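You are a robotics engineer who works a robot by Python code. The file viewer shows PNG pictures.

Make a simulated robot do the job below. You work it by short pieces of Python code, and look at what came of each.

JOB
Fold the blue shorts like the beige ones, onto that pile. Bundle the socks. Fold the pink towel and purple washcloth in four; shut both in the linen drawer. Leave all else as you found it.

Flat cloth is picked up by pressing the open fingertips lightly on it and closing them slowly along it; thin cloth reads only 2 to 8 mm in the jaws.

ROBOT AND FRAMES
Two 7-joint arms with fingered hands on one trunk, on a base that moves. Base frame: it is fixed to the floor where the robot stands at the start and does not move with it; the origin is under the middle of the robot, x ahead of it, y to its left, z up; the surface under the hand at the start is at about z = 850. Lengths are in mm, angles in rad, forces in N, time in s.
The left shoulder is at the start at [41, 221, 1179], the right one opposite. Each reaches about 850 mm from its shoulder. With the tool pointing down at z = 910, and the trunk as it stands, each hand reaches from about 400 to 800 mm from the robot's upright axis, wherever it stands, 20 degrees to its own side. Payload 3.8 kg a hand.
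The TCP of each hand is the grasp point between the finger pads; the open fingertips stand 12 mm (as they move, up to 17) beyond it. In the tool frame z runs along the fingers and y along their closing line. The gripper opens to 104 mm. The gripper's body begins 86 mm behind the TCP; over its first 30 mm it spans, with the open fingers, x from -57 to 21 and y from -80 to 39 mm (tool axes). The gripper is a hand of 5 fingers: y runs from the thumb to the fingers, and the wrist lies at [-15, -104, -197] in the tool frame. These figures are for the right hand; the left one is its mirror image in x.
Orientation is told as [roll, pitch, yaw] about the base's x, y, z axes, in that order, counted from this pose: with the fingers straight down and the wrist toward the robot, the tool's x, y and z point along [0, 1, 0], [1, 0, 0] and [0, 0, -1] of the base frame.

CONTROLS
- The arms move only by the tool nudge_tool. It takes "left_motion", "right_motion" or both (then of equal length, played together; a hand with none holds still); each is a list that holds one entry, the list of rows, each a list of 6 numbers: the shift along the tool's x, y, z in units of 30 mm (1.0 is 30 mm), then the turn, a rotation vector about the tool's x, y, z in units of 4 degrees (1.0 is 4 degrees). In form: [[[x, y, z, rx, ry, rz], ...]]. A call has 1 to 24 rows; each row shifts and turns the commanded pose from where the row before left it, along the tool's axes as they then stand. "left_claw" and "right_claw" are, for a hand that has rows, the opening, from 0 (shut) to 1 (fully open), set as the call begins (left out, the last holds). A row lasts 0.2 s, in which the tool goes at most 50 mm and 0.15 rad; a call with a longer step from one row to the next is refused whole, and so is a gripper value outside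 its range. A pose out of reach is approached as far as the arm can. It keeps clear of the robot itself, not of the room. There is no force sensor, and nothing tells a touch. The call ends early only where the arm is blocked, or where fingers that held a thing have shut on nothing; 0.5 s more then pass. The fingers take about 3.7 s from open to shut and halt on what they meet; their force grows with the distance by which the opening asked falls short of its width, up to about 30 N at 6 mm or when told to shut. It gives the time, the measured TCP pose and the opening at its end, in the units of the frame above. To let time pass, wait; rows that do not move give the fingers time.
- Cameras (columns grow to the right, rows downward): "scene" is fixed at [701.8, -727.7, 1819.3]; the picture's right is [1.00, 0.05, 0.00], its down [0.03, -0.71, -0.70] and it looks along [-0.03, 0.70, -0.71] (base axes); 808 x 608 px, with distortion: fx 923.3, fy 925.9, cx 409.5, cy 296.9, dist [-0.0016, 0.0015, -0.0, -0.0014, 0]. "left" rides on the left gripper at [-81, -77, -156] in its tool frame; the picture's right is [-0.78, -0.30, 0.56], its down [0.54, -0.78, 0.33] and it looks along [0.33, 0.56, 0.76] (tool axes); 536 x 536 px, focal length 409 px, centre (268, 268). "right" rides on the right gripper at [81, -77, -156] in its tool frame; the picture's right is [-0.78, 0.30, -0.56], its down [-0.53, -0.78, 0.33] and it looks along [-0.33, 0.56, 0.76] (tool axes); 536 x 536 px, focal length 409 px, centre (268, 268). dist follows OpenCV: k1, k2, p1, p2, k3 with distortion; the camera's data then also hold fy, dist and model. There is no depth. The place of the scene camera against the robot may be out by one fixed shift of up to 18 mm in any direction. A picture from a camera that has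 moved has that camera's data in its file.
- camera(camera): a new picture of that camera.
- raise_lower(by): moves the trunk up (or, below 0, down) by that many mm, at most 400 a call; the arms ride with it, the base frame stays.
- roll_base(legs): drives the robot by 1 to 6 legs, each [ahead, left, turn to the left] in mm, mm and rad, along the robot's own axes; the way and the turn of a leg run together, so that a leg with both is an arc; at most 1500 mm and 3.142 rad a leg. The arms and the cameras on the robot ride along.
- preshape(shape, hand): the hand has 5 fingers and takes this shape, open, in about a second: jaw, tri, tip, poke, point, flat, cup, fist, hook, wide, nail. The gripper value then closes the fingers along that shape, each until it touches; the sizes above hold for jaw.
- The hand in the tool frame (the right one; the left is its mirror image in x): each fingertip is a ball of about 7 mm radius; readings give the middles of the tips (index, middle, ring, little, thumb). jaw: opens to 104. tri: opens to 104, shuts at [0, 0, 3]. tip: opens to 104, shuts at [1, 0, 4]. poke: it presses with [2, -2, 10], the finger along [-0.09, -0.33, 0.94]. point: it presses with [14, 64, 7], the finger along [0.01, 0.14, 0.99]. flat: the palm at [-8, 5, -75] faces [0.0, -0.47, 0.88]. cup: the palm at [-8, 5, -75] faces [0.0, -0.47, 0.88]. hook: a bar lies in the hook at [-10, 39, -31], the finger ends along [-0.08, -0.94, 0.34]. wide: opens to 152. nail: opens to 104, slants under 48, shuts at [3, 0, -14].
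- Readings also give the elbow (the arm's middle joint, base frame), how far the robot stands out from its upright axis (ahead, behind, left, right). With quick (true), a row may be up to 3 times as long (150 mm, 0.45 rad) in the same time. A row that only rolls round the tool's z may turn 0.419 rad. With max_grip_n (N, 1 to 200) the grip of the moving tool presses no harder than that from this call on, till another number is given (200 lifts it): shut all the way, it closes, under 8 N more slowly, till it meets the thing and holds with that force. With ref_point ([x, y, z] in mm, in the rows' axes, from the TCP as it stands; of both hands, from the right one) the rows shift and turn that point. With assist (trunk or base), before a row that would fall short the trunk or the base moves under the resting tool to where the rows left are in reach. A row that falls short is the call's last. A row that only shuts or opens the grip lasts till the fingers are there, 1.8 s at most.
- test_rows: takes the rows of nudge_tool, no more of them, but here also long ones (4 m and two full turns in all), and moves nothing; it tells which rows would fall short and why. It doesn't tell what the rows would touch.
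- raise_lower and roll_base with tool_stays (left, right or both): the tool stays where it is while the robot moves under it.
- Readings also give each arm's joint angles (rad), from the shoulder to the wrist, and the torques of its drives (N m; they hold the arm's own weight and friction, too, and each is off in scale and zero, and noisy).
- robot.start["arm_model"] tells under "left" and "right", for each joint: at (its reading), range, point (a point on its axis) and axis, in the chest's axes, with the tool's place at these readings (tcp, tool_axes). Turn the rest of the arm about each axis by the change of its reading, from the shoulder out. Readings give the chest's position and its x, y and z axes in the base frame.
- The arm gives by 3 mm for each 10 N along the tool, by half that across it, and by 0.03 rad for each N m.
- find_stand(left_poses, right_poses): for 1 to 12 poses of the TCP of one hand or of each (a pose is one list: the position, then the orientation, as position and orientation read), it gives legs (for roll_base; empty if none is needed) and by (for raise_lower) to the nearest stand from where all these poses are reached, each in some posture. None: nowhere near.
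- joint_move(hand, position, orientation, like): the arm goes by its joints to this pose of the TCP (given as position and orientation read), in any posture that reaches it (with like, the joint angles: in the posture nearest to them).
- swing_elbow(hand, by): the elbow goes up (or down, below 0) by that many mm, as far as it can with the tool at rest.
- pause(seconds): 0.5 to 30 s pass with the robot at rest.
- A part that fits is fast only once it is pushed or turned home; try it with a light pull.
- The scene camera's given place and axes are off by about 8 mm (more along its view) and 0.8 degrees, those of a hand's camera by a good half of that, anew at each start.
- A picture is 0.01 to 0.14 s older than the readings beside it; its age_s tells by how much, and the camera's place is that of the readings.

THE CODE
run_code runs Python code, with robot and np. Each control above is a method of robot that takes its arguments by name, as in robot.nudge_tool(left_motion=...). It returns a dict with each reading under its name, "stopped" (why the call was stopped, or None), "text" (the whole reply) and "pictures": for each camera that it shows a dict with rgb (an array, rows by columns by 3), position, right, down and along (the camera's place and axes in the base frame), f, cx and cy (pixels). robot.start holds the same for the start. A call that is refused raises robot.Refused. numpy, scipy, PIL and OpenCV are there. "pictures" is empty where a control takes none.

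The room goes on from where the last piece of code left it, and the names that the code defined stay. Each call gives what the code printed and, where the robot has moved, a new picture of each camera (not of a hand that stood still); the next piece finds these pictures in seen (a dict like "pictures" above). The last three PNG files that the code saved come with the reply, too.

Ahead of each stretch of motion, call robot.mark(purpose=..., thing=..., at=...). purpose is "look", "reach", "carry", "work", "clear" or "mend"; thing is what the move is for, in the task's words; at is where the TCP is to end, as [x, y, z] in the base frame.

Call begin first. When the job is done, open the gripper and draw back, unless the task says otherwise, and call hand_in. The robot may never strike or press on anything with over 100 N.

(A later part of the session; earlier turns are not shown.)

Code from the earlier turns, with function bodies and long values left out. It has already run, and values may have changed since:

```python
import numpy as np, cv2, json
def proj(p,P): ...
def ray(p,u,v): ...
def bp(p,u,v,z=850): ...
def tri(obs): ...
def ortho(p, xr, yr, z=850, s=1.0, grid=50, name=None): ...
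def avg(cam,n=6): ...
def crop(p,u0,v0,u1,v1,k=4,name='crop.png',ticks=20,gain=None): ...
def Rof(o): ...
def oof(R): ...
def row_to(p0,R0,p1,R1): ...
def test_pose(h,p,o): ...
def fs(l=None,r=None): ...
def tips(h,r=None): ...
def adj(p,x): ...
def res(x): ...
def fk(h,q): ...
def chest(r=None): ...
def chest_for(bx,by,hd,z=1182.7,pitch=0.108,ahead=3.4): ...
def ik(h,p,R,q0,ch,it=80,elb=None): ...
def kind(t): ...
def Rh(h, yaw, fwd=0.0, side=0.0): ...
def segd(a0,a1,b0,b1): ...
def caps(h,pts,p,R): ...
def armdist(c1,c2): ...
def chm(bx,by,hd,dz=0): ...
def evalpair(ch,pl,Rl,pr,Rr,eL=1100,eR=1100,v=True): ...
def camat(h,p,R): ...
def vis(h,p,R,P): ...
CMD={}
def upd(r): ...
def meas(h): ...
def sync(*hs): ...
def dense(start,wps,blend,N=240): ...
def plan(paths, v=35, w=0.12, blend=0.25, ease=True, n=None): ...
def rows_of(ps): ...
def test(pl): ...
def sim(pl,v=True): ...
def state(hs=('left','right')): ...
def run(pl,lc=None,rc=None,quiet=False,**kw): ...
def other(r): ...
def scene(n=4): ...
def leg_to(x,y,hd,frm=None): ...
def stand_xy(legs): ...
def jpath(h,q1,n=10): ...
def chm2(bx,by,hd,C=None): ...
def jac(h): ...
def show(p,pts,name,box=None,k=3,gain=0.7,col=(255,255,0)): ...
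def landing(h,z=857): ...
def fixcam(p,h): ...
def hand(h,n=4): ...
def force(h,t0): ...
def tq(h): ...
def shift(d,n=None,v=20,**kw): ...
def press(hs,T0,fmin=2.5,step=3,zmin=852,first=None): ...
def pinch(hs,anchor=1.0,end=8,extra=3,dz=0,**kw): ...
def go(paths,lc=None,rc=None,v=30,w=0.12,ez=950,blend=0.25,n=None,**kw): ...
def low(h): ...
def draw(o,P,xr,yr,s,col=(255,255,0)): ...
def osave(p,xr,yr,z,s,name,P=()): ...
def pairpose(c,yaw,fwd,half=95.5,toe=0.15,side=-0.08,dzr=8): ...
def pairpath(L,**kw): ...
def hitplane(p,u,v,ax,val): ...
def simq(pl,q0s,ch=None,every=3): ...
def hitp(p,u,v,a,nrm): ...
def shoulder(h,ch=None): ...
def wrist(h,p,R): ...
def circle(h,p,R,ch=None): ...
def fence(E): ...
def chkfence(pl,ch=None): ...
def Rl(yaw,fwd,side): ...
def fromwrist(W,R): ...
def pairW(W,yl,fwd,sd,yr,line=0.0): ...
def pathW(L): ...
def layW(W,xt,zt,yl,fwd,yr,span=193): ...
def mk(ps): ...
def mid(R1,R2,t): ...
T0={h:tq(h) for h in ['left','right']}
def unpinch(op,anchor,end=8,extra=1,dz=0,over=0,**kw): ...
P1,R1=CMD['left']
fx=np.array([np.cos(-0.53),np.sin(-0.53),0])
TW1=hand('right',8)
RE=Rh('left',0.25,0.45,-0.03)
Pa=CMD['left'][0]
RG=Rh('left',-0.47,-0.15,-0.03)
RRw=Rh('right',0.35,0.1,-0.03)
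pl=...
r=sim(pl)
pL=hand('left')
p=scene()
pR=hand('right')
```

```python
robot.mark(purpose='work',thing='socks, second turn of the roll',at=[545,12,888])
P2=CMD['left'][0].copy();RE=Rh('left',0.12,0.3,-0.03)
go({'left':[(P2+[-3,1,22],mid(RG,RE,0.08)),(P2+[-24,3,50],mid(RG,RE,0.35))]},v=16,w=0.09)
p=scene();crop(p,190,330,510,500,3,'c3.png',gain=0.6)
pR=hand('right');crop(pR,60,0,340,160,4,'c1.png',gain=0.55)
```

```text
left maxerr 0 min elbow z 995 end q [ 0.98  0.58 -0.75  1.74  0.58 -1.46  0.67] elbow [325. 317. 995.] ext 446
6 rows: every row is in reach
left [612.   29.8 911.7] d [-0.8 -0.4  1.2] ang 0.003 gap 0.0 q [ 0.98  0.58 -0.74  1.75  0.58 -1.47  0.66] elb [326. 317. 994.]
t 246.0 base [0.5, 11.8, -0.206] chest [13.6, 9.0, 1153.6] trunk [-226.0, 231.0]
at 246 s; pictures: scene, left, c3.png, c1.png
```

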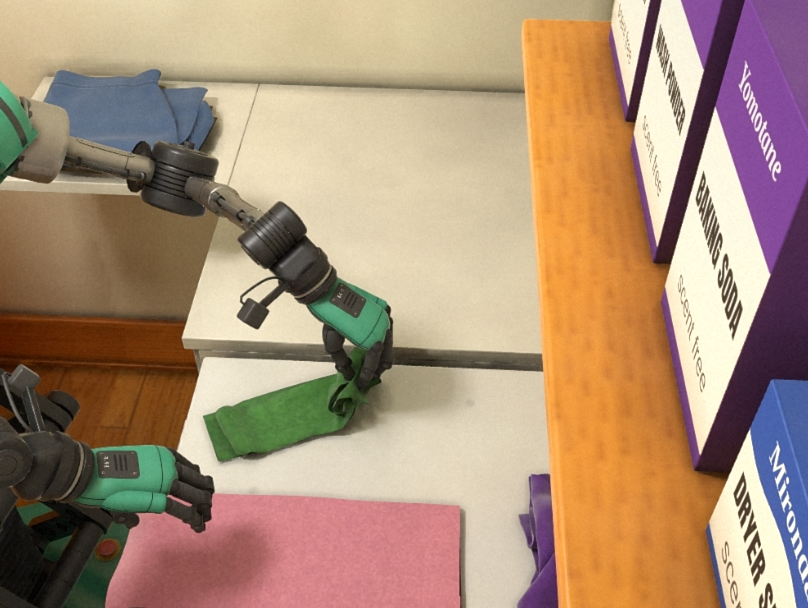

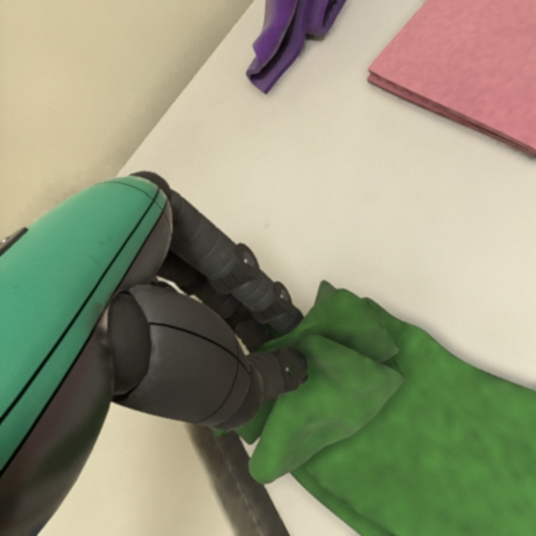

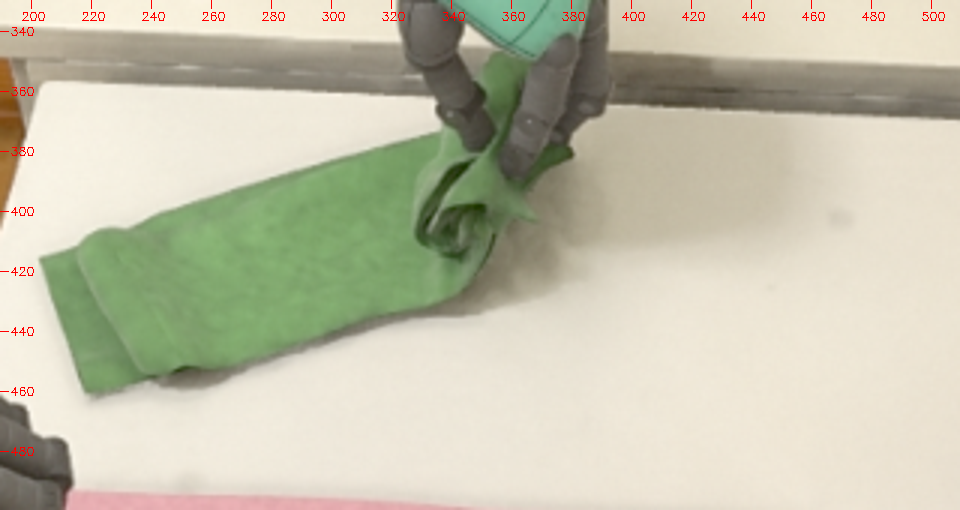

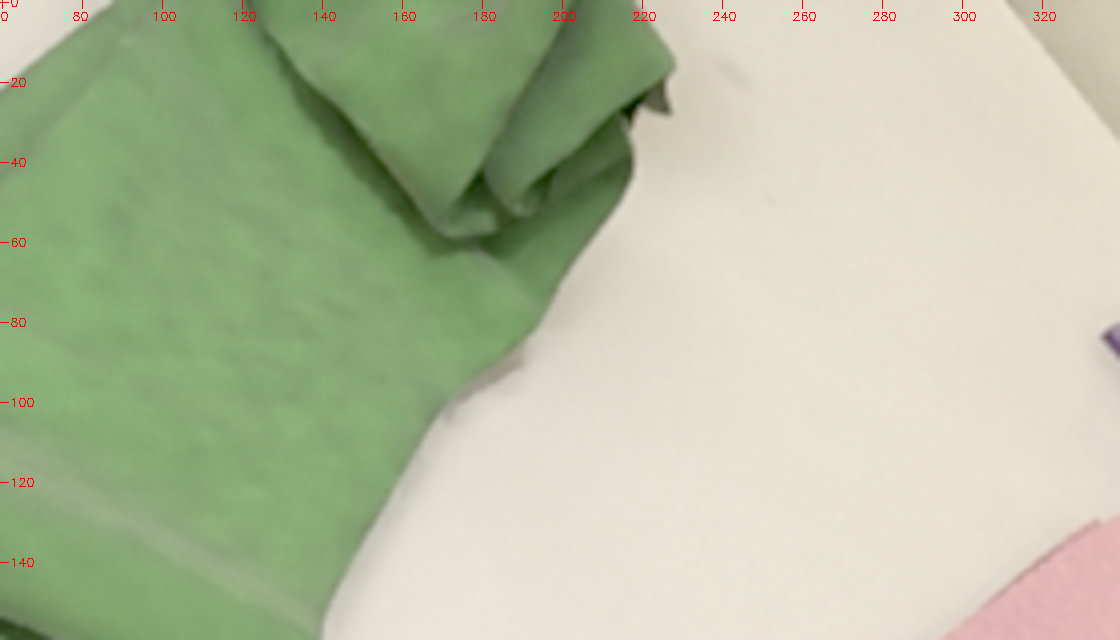

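```python
go({'left':[(np.array([580,24,919.]),mid(RG,RE,0.6)),(np.array([548,14,910.]),mid(RG,RE,0.85)),(np.array([528,6,890.]),RE)]},v=16,w=0.1,ez=940)
p=scene();crop(p,190,330,510,500,3,'c3.png',gain=0.6)
pR=hand('right');crop(pR,0,0,280,240,4,'c1.png',gain=0.55)
```

```text
left maxerr 0 min elbow z 948 end q [ 0.78  0.55 -0.96  2.11 -0.06 -1.71  1.26] elbow [290. 312. 948.] ext 358
8 rows: every row is in reach
left [527.4   6.2 891.8] d [-0.6  0.2  1.8] ang 0.003 gap 0.0 q [ 0.78  0.55 -0.96  2.12 -0.06 -1.72  1.26] elb [291. 312. 949.]
t 248.1 base [0.5, 11.8, -0.206] chest [13.6, 9.0, 1153.3] trunk [-226.0, 231.0]
at 249 s; pictures: scene, left, c3.png, c1.png
```

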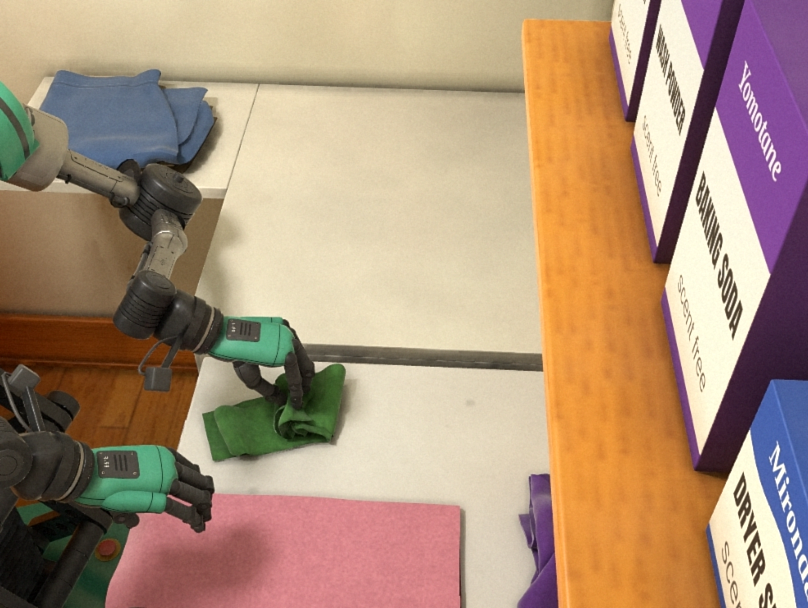

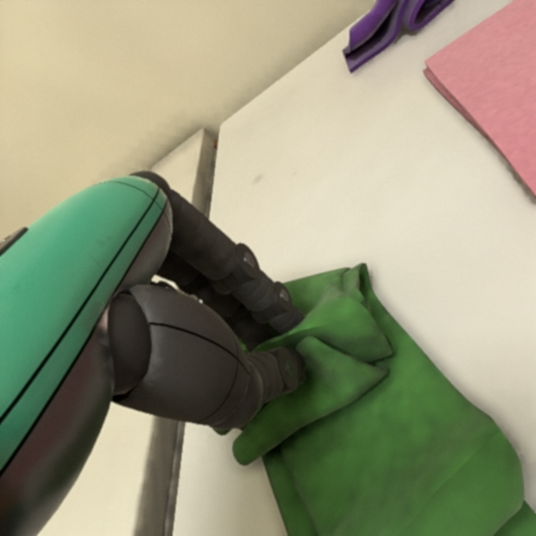

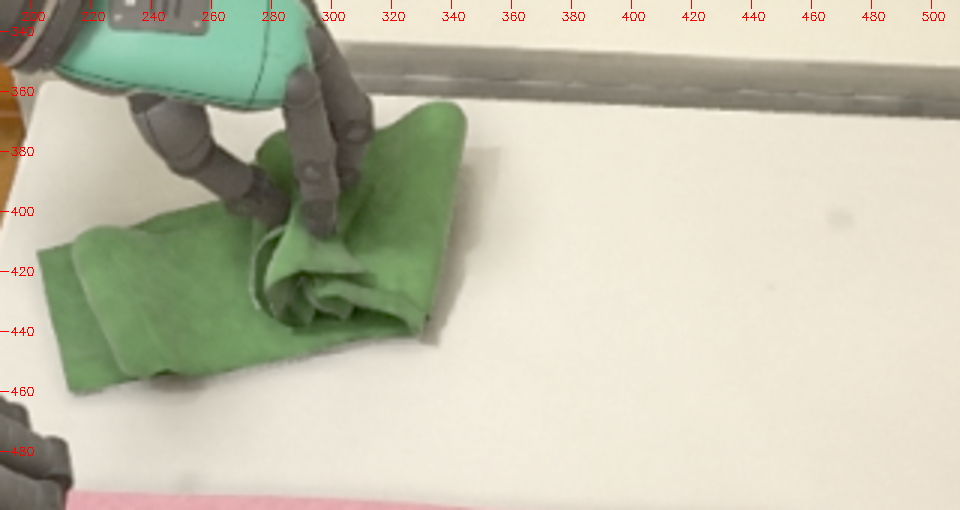

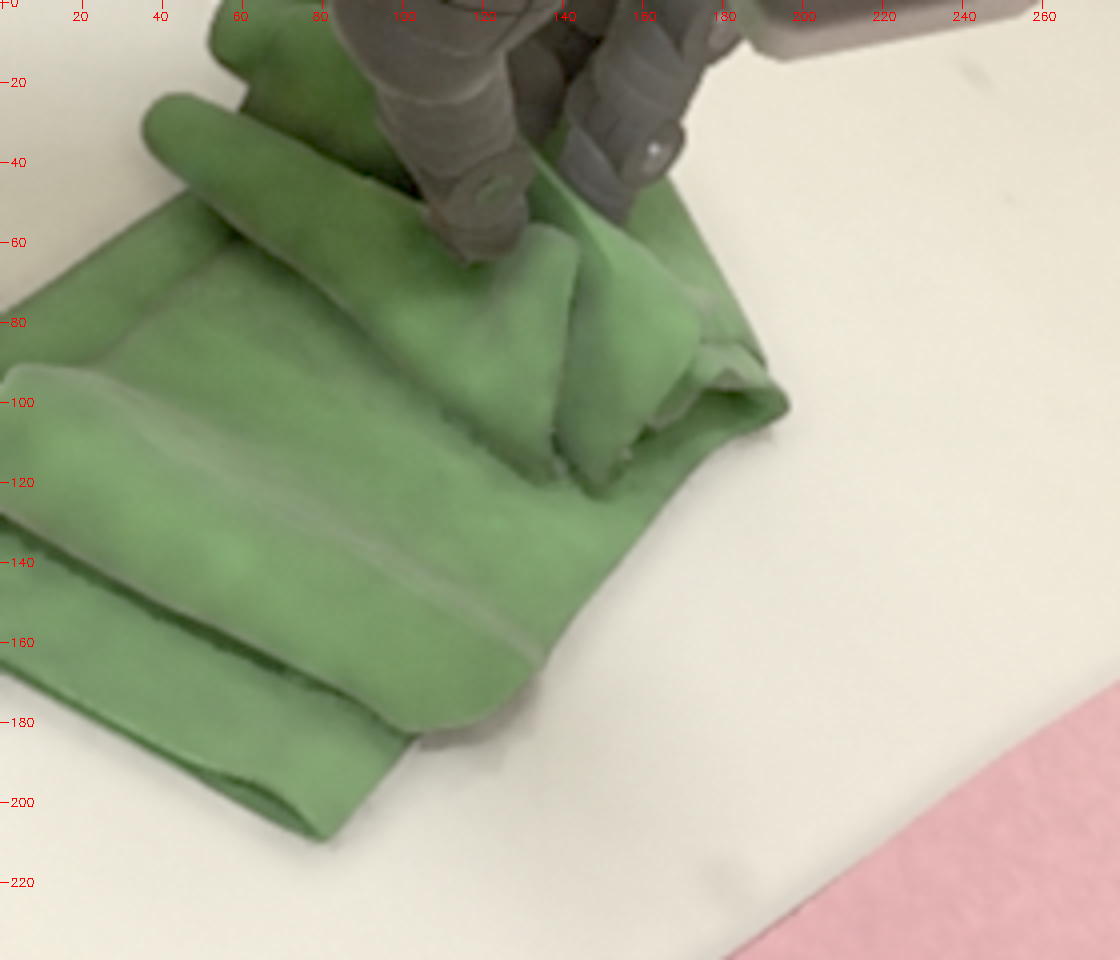

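```python
pR=hand('right',16);crop(pR,0,130,130,230,8,'c1.png',gain=0.55)
p=scene(12);osave(p,(380,640),(-100,130),860,3,'o.png')
```

```text
at 252 s; pictures: c1.png, o.png
```

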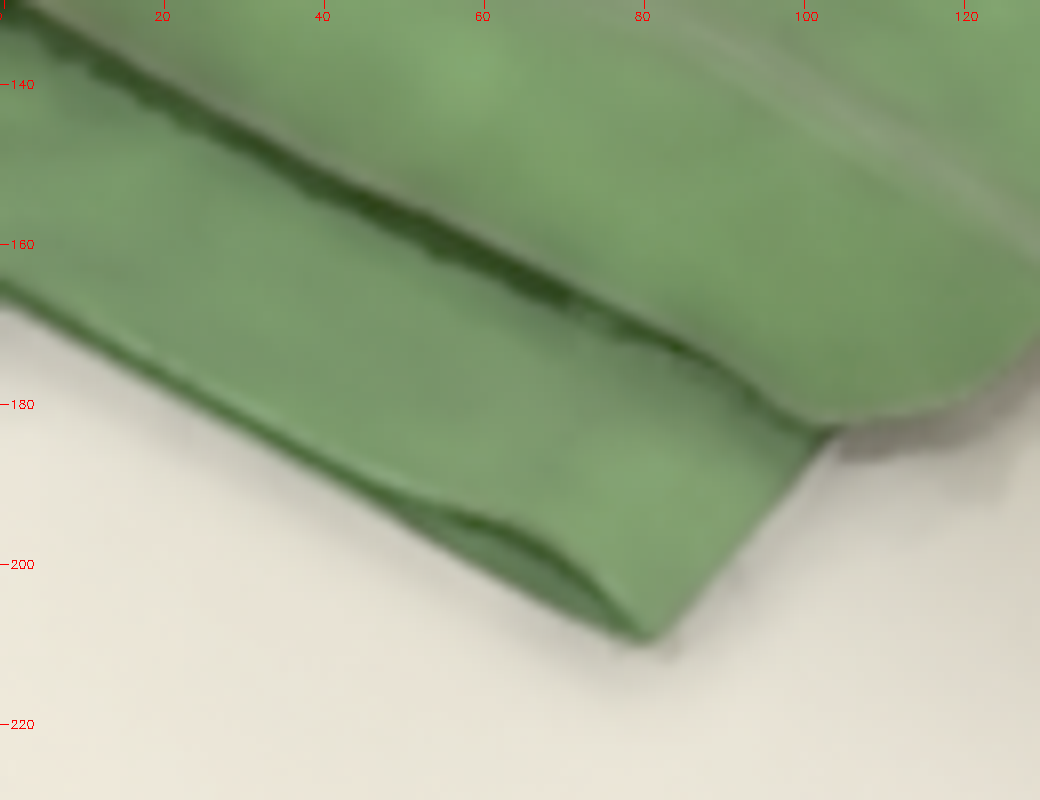

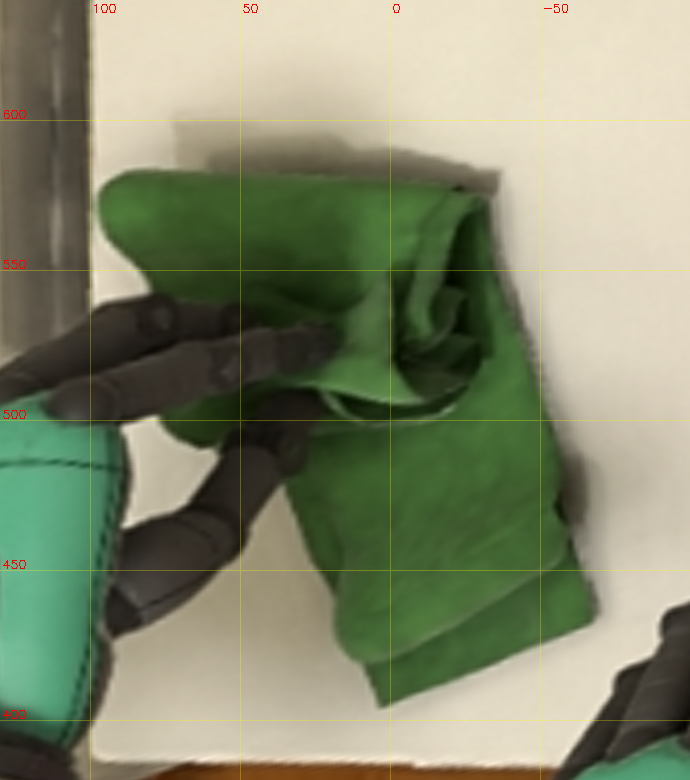

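```python
robot.mark(purpose='reach',thing='sock roll, far edge',at=[565,20,905])
Pa,Ra=CMD['left'];Pr,Rr=CMD['right']
RLw=Rh('left',-0.25,0.2,-0.03);RG=Rh('right',0.15,-0.1,-0.03)
pl=plan({'left':[(Pa+[0,0,1],Ra),(Pa+[0,0,4],Ra),(Pa+[-2,0,14],Ra),(Pa+[-5,5,45],Ra),(np.array([545,130,965.]),mid(Ra,RLw,0.5)),(np.array([570,235,965.]),RLw),(np.array([580,255,965.]),RLw)],
 'right':[(Pr,Rr),(Pr,Rr),(Pr,Rr),(Pr+[5,0,5],Rr),(np.array([480,-130,950.]),mid(Rr,RG,0.4)),(np.array([555,-10,945.]),RG),(np.array([566,22,912.]),RG)]},v=30,w=0.1)
# give the fingers time to open at the start
for h in pl: pl[h]=[pl[h][0]]*4+pl[h]
r=simq(pl,{});print([round(armdist(a[3],b[3])) for a,b in zip(r['left'],r['right'])]);test(pl)
```

```text
left 0 [528.   6. 890.] e0 [ 0.78  0.55 -0.96  2.11 -0.06 -1.71  1.26] elb [290. 312. 949.] ext 358
left 3 [528.   6. 890.] e0 [ 0.78  0.55 -0.96  2.11 -0.06 -1.71  1.26] elb [290. 312. 949.] ext 358
left 6 [524.  10. 926.] e0 [ 0.83  0.54 -0.92  2.17 -0.01 -1.79  1.21] elb [300. 309. 957.] ext 344
left 9 [537.  84. 953.] e0 [ 0.75  0.82 -0.67  2.29  0.29 -1.62  1.08] elb [275. 387. 987.] ext 310
left 12 [552. 158. 965.] e0 [ 0.59  1.14 -0.41  2.29  0.63 -1.31  0.94] elb [ 229.  456. 1040.] ext 312
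left 15 [567. 221. 965.] e0 [ 0.35  1.48 -0.21  2.18  0.96 -0.93  0.78] elb [ 189.  495. 1123.] ext 341
left 18 [580. 255. 965.] e0 [ 0.28  1.67 -0.22  2.09  1.13 -0.71  0.71] elb [ 180.  498. 1174.] ext 364
right 0 [ 415. -185.  935.] e0 [ 0.86  1.03 -0.78  2.33  0.93 -1.2   0.56] elb [  85. -475. 1035.] ext 301
right 3 [ 415. -185.  935.] e0 [ 0.86  1.03 -0.78  2.33  0.93 -1.2   0.56] elb [  85. -475. 1035.] ext 301
right 6 [ 419. -185.  939.] e0 [ 0.88  1.01 -0.78  2.32  0.94 -1.21  0.56] elb [  88. -474. 1035.] ext 305
right 9 [ 457. -151.  946.] e0 [ 1.02  0.77 -0.86  2.16  0.87 -1.38  0.61] elb [ 151. -436. 1019.] ext 347
right 12 [500. -98. 949.] e0 [ 1.15  0.5  -0.96  1.92  0.79 -1.49  0.68] elb [ 215. -379. 1020.] ext 405
right 15 [545. -26. 946.] e0 [ 1.27  0.19 -1.05  1.57  0.73 -1.54  0.75] elb [ 266. -300. 1037.] ext 480
right 18 [566.  22. 912.] e0 [ 1.28  0.03 -1.11  1.35  0.67 -1.45  0.77] elb [ 277. -253. 1037.] ext 521
gap 49
[49, 49, 49, 49, 49, 51, 59, 69, 70, 75, 83, 88, 83, 79, 78, 79, 78, 73, 72]
18 rows: every row is in reach
at 252 s; pictures: scene
```

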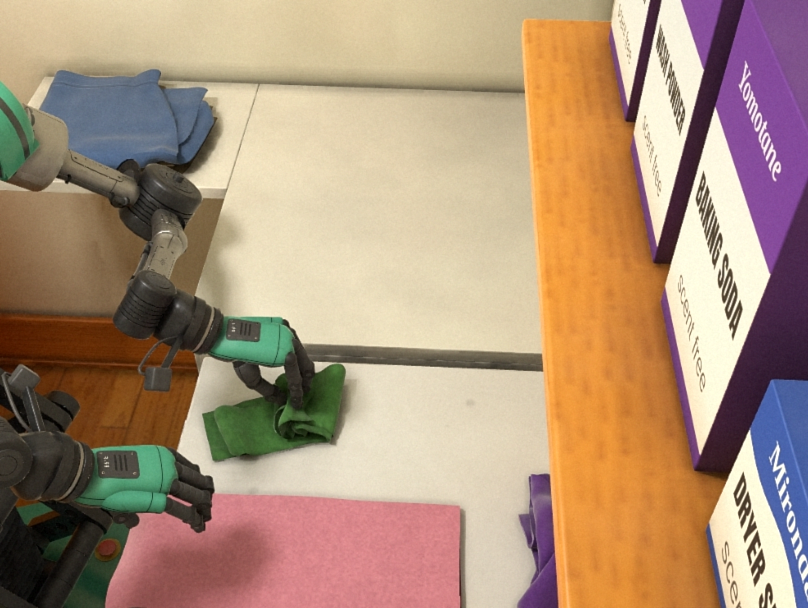

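```python
pl=plan({'left':[(Pa+[0,0,1],Ra),(Pa+[0,0,4],Ra),(Pa+[-2,0,14],Ra),(Pa+[-5,5,45],Ra),(np.array([560,130,965.]),mid(Ra,RLw,0.5)),(np.array([610,230,965.]),RLw),(np.array([625,245,965.]),RLw)],
 'right':[(Pr,Rr),(Pr,Rr),(Pr,Rr),(Pr+[5,0,5],Rr),(np.array([480,-130,950.]),mid(Rr,RG,0.4)),(np.array([555,-10,945.]),RG),(np.array([568,22,915.]),RG)]},v=30,w=0.1)
for h in pl: pl[h]=[pl[h][0]]*4+pl[h]
r=sim(pl)
if test(pl): run(pl,lc=30,rc=42)
p=scene();pR=hand('right')
osave(pR,(400,660),(-90,130),868,3,'oR.png',landing('right',868));crop(p,190,330,400,490,4,'c3.png',gain=0.6)
```

```text
left maxerr 0 min elbow z 949 end q [ 0.6   1.25 -0.33  1.92  1.02 -1.01  0.47] elbow [ 220.  472. 1069.] ext 405
right maxerr 0 min elbow z 1018 end q [ 1.29  0.03 -1.11  1.34  0.67 -1.45  0.76] elbow [ 278. -252. 1039.] ext 522
arm gap 49
18 rows: every row is in reach
left [624.5 244.8 966.5] d [-0.5 -0.2  1.5] ang 0.003 gap 29.9 q [ 0.6   1.25 -0.33  1.92  1.02 -1.02  0.46] elb [ 220.  471. 1068.]
right [569.1  22.3 913.8] d [ 1.1  0.3 -1.2] ang 0.004 gap 43.0 q [ 1.3   0.02 -1.12  1.33  0.68 -1.45  0.76] elb [ 279. -251. 1042.]
t 260.0 base [0.5, 11.8, -0.206] chest [13.6, 9.0, 1153.2] trunk [-226.0, 231.0]
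at 260 s; pictures: scene, right, left, oR.png, c3.png
```

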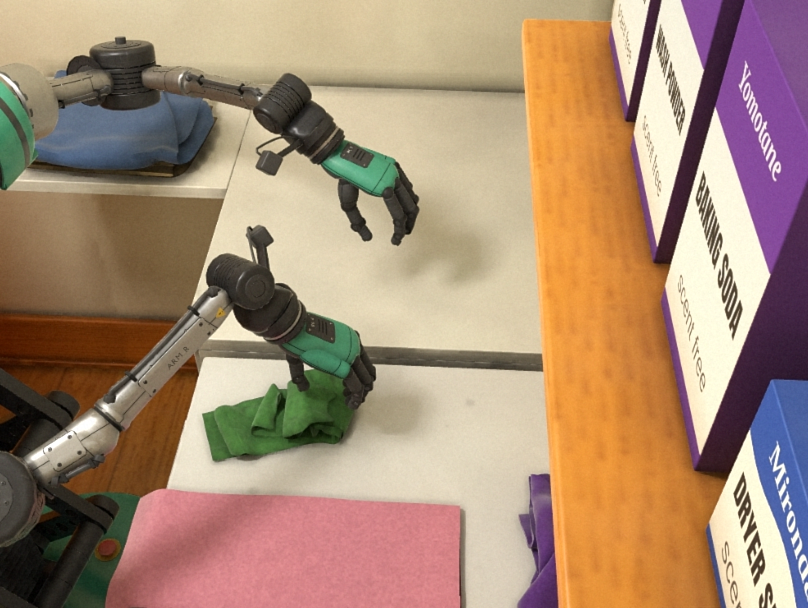

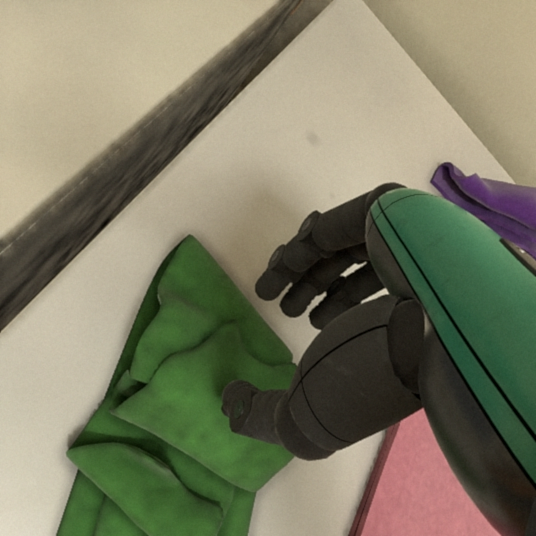

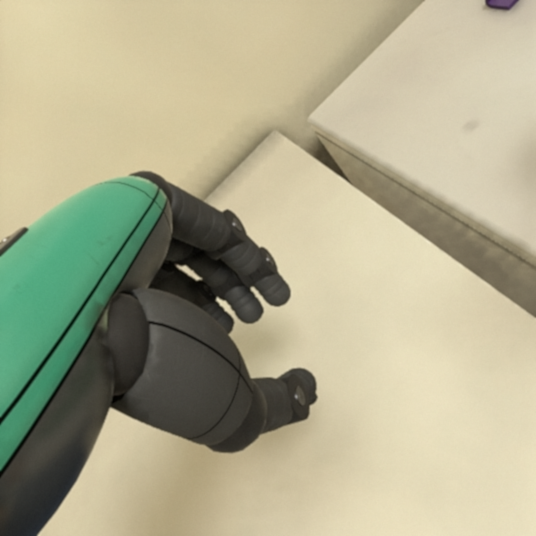

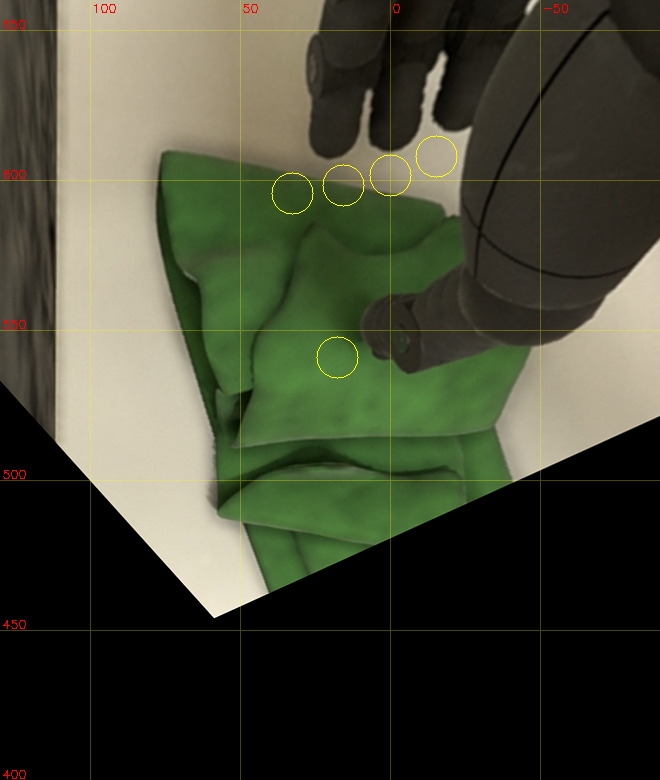

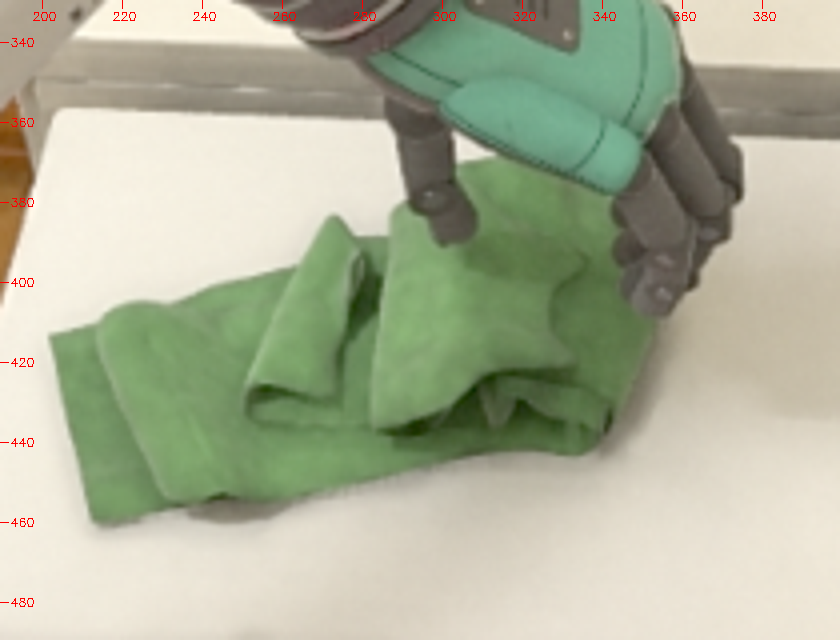

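```python
RG=Rh('right',-0.05,-0.12,-0.03)
go({'right':[(np.array([588,29,900.]),RG),(np.array([590,30,884.]),RG)]},v=14,w=0.08)
T0['right']=tq('right')
press(['right'],T0,fmin=4,step=2.5,zmin=866,first=8)
pR=hand('right');osave(pR,(480,660),(-70,110),862,3,'oR.png',landing('right',862))
print(tips('right').round())
```

```text
right maxerr 0 min elbow z 1041 end q [ 1.29 -0.08 -1.15  1.14  0.59 -1.43  0.92] elbow [ 281. -220. 1042.] ext 554
6 rows: every row is in reach
right [591.   29.9 883. ] d [ 1.  -0.1 -1. ] ang 0.002 gap 43.0 q [ 1.37 -0.06 -1.26  1.13  0.71 -1.38  0.98] elb [ 287. -227. 1061.]
t 261.7 base [0.5, 11.8, -0.206] chest [13.5, 9.1, 1153.4] trunk [-226.0, 231.0]
right z 876.0 F [-2.8 -2.   2.3] dz -0.6 [4.2 2.9 3.4]
right z 873.5 F [-3.2 -1.8  4.2] dz 0.4 [4.2 2.9 4.2]
[[619.  35. 866.]
 [618.  18. 867.]
 [618.   2. 870.]
 [622. -15. 881.]
 [561.  32. 873.]]
at 263 s; pictures: scene, right, oR.png
```

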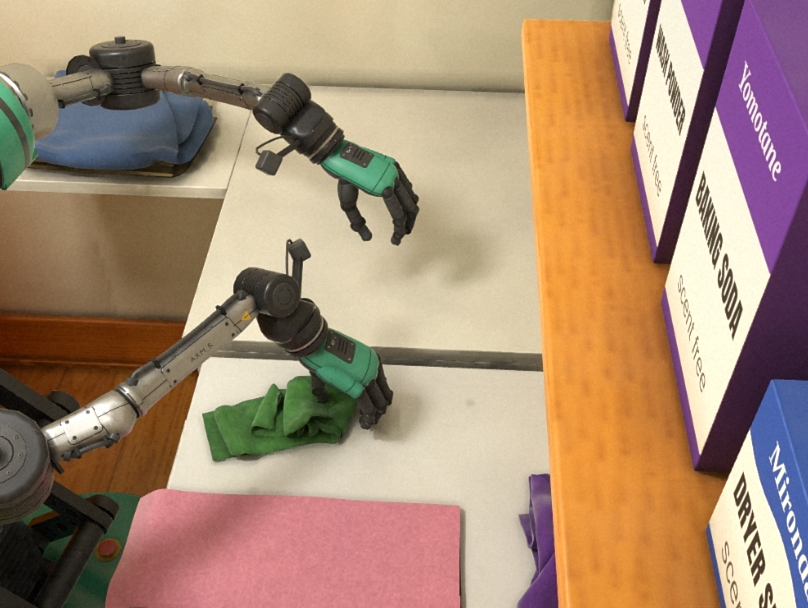

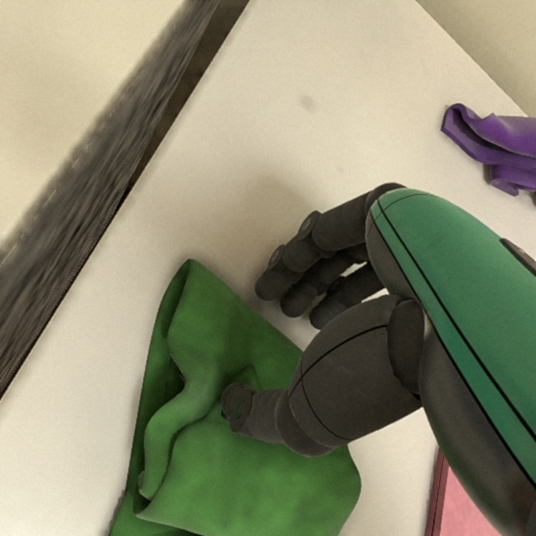

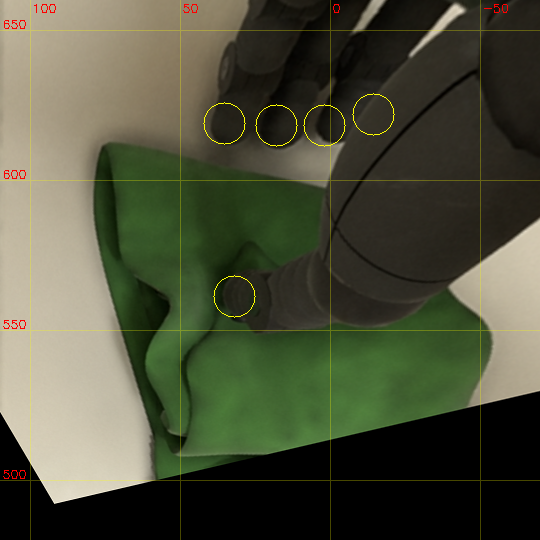

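```python
pinch(['right'],anchor=1,end=10)
robot.mark(purpose='work',thing='socks, last turn of the roll',at=[442,-18,905])
P3=CMD['right'][0].copy();RE=Rh('right',0.45,0.35,-0.03)
go({'right':[(P3+[-2,0,25],mid(RG,RE,0.08)),(P3+[-25,-5,62],mid(RG,RE,0.35))]},v=16,w=0.09)
p=scene();crop(p,190,330,400,490,4,'c3.png',gain=0.6)
```

```text
right [575.1  31.  874.2] d [1.1 0.2 0.7] ang 0.002 gap 0.0 q [ 1.39 -0.01 -1.34  1.22  0.75 -1.38  1.05] elb [ 287. -240. 1061.]
t 265.3 base [0.5, 11.8, -0.206] chest [13.3, 9.1, 1153.2] trunk [-226.0, 231.0]
right maxerr 0 min elbow z 1060 end q [ 1.41  0.18 -1.31  1.59  0.72 -1.36  1.03] elbow [ 279. -295. 1069.] ext 478
6 rows: every row is in reach
right [549.9  26.1 934.4] d [ 0.9  0.3 -1.1] ang 0.004 gap 0.0 q [ 1.41  0.18 -1.31  1.58  0.72 -1.35  1.03] elb [ 279. -295. 1069.]
t 267.0 base [0.5, 11.8, -0.206] chest [13.7, 8.9, 1152.9] trunk [-226.0, 231.0]
at 267 s; pictures: scene, right, c3.png
```

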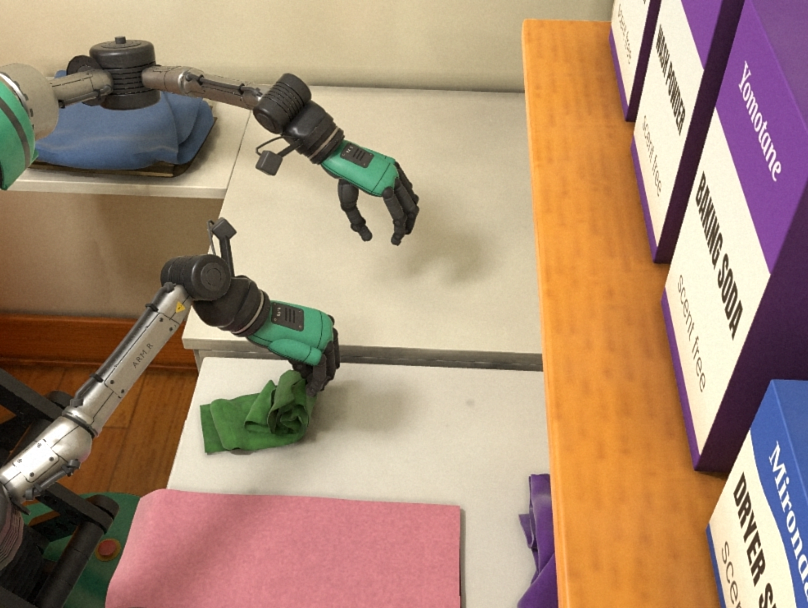

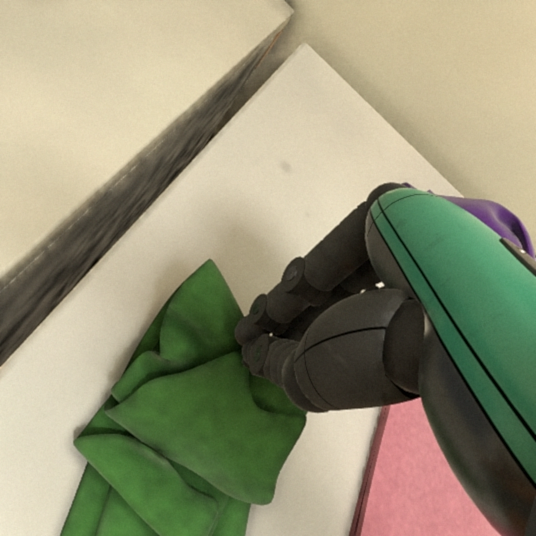

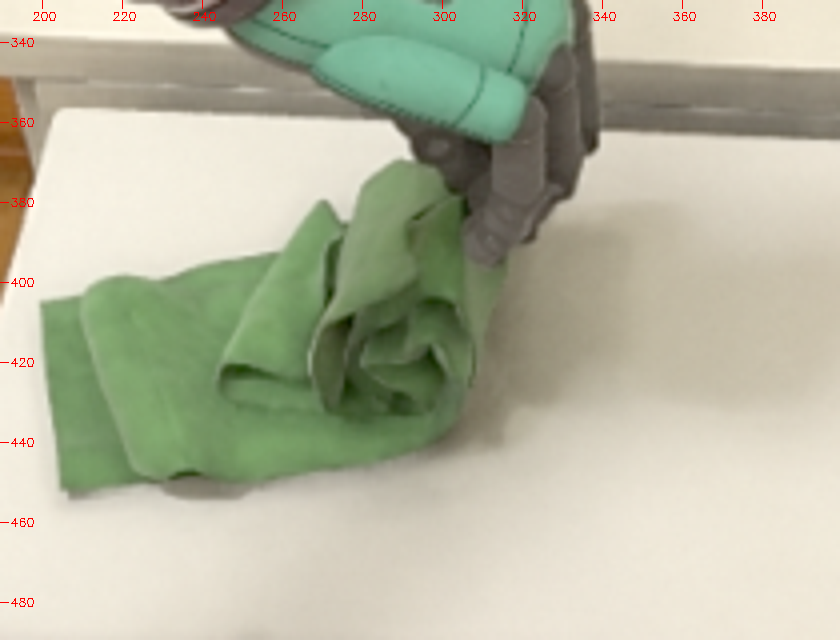

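```python
RE=Rh('right',0.33,0.4,-0.03);R0_=CMD['right'][1]
go({'right':[(np.array([515,17,944.]),mid(R0_,RE,0.35)),(np.array([475,6,940.]),mid(R0_,RE,0.7)),(np.array([440,-4,916.]),RE)]},v=16,w=0.09)
p=scene();crop(p,170,330,380,490,4,'c3.png',gain=0.6);osave(p,(350,620),(-110,130),870,3,'o.png',landing('right',870))
```

```text
right maxerr 0 min elbow z 1029 end q [ 1.22  0.6  -1.46  2.26  0.21 -1.2   1.22] elbow [ 205. -398. 1029.] ext 320
10 rows: every row is in reach
right [440.6  -3.7 915.4] d [ 0.6  0.3 -0.6] ang 0.004 gap 0.0 q [ 1.21  0.59 -1.45  2.26  0.21 -1.2   1.21] elb [ 204. -398. 1027.]
t 269.6 base [0.5, 11.8, -0.206] chest [13.5, 8.8, 1153.1] trunk [-226.0, 231.0]
at 270 s; pictures: scene, right, c3.png, o.png
```

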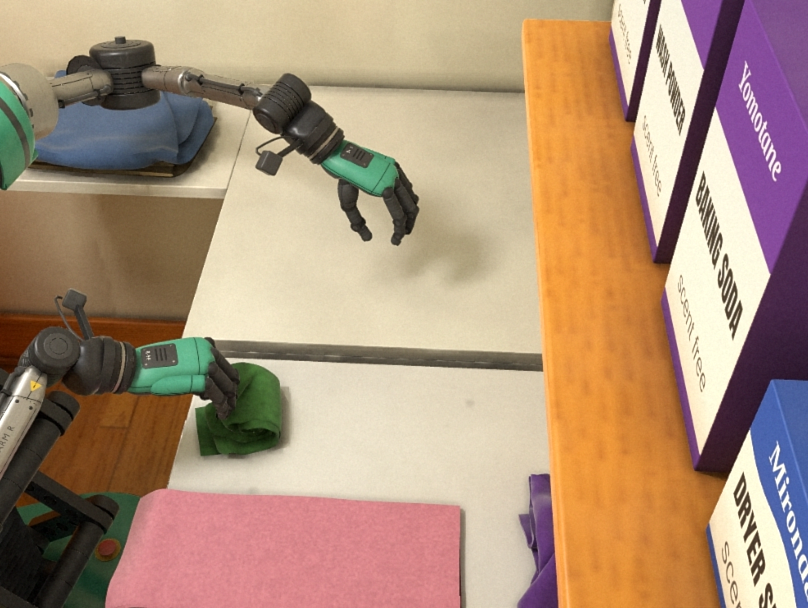

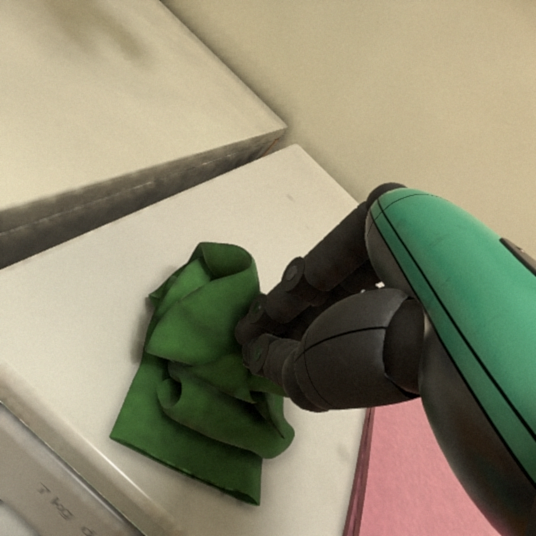

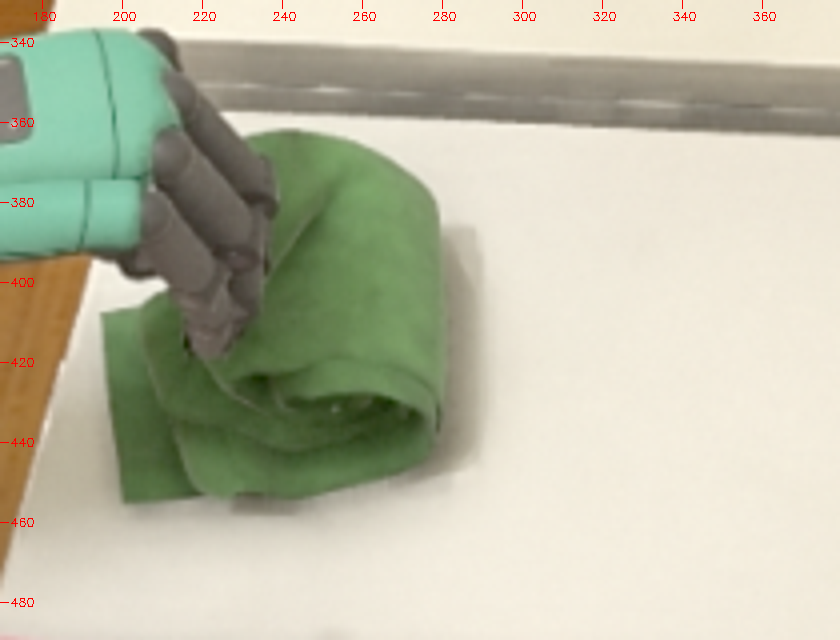

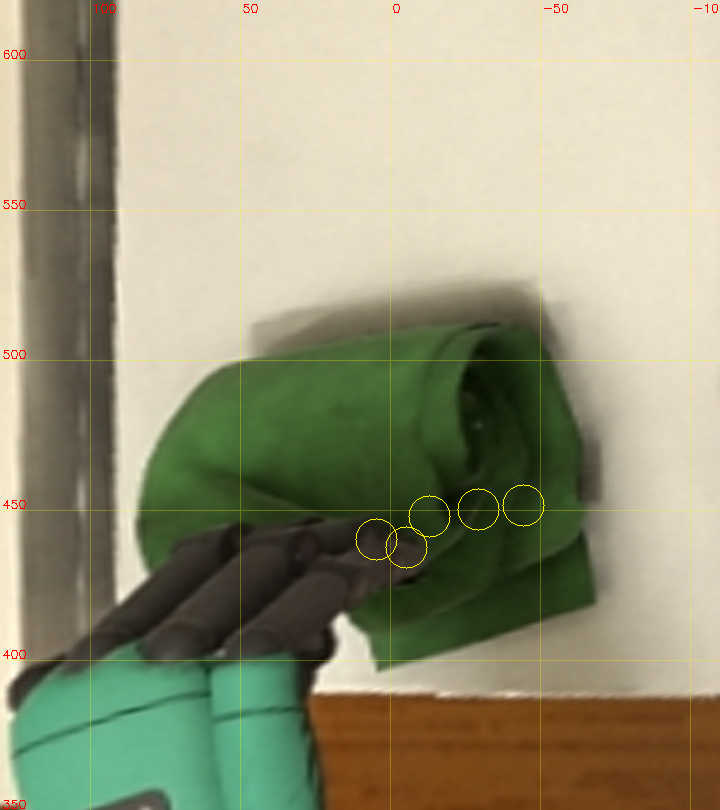

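```python
go({'right':[(np.array([424,-9,905.]),RE),(np.array([415,-12,886.]),RE)]},v=12)
robot.mark(purpose='clear',thing='sock bundle',at=[400,-40,960])
Pa,Ra=CMD['right']
ds=[[0,0,0],[0,0,1],[0,0,2],[0,0,4],[0,0,7],[-1,0,12],[-3,-1,22],[-6,-4,38],[-8,-12,56],[-8,-24,70]]
pl={'right':[(Pa+np.array(d,float),Ra) for d in ds]}
if test(pl): run(pl,rc=26)
p=scene();crop(p,170,330,380,490,4,'c3.png',gain=0.6)
```

```text
right maxerr 0 min elbow z 1013 end q [ 1.14  0.65 -1.51  2.31  0.08 -1.18  1.25] elbow [ 184. -408. 1013.] ext 307
5 rows: every row is in reach
right [415.9 -12.1 885.4] d [ 0.9 -0.1 -0.6] ang 0.003 gap 0.0 q [ 1.15  0.65 -1.52  2.31  0.09 -1.18  1.26] elb [ 185. -409. 1016.]
t 273.5 base [0.5, 11.8, -0.206] chest [13.4, 8.9, 1152.9] trunk [-226.0, 231.0]
9 rows: every row is in reach
right [407.3 -35.9 955.8] d [ 0.3  0.1 -0.2] ang 0.003 gap 25.4 q [ 1.27  0.74 -1.39  2.44  0.33 -1.25  1.2 ] elb [ 183. -431. 1052.]
t 276.6 base [0.5, 11.8, -0.206] chest [13.4, 8.6, 1153.0] trunk [-226.0, 231.0]
at 277 s; pictures: scene, right, c3.png
```

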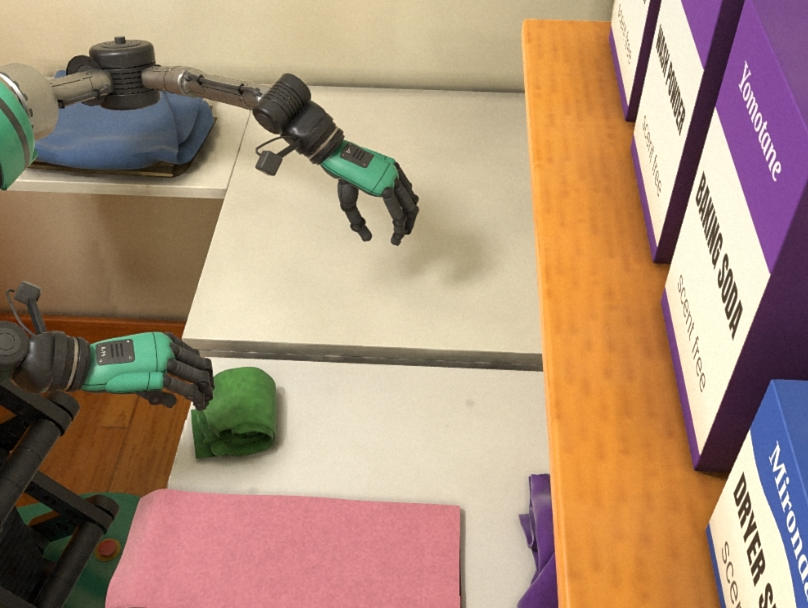

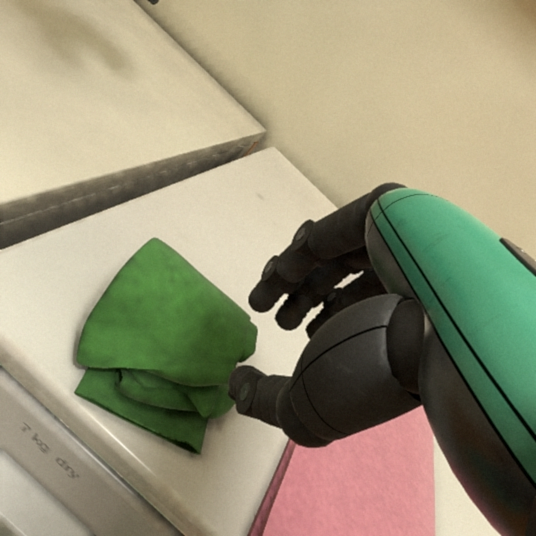

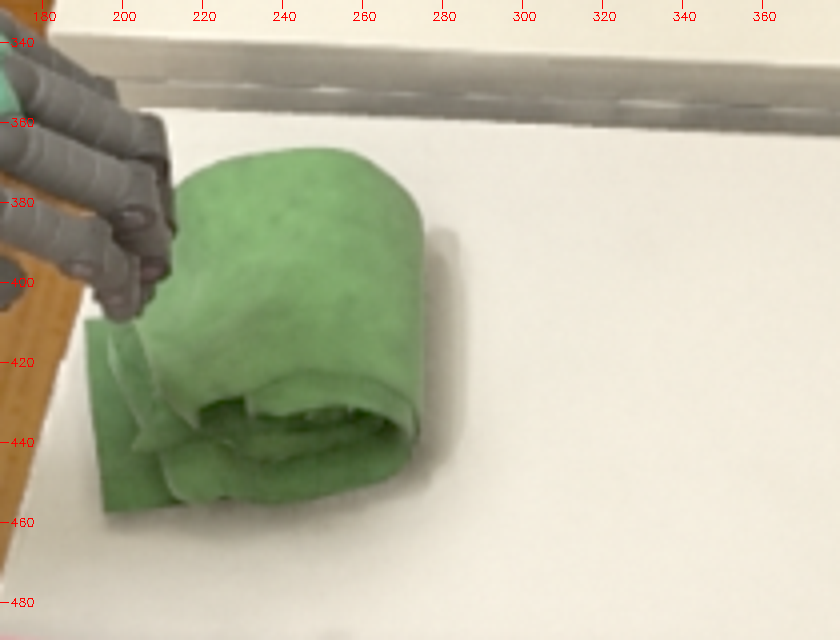

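```python
crop(TW1,170,330,400,536,4,'c1.png',gain=0.6)
p=scene(8);crop(p,90,470,480,608,3,'c2.png',gain=0.8)
osave(p,(320,800),(-290,-80),863,2,'o.png')
```

```text
at 277 s; pictures: c1.png, c2.png, o.png
```

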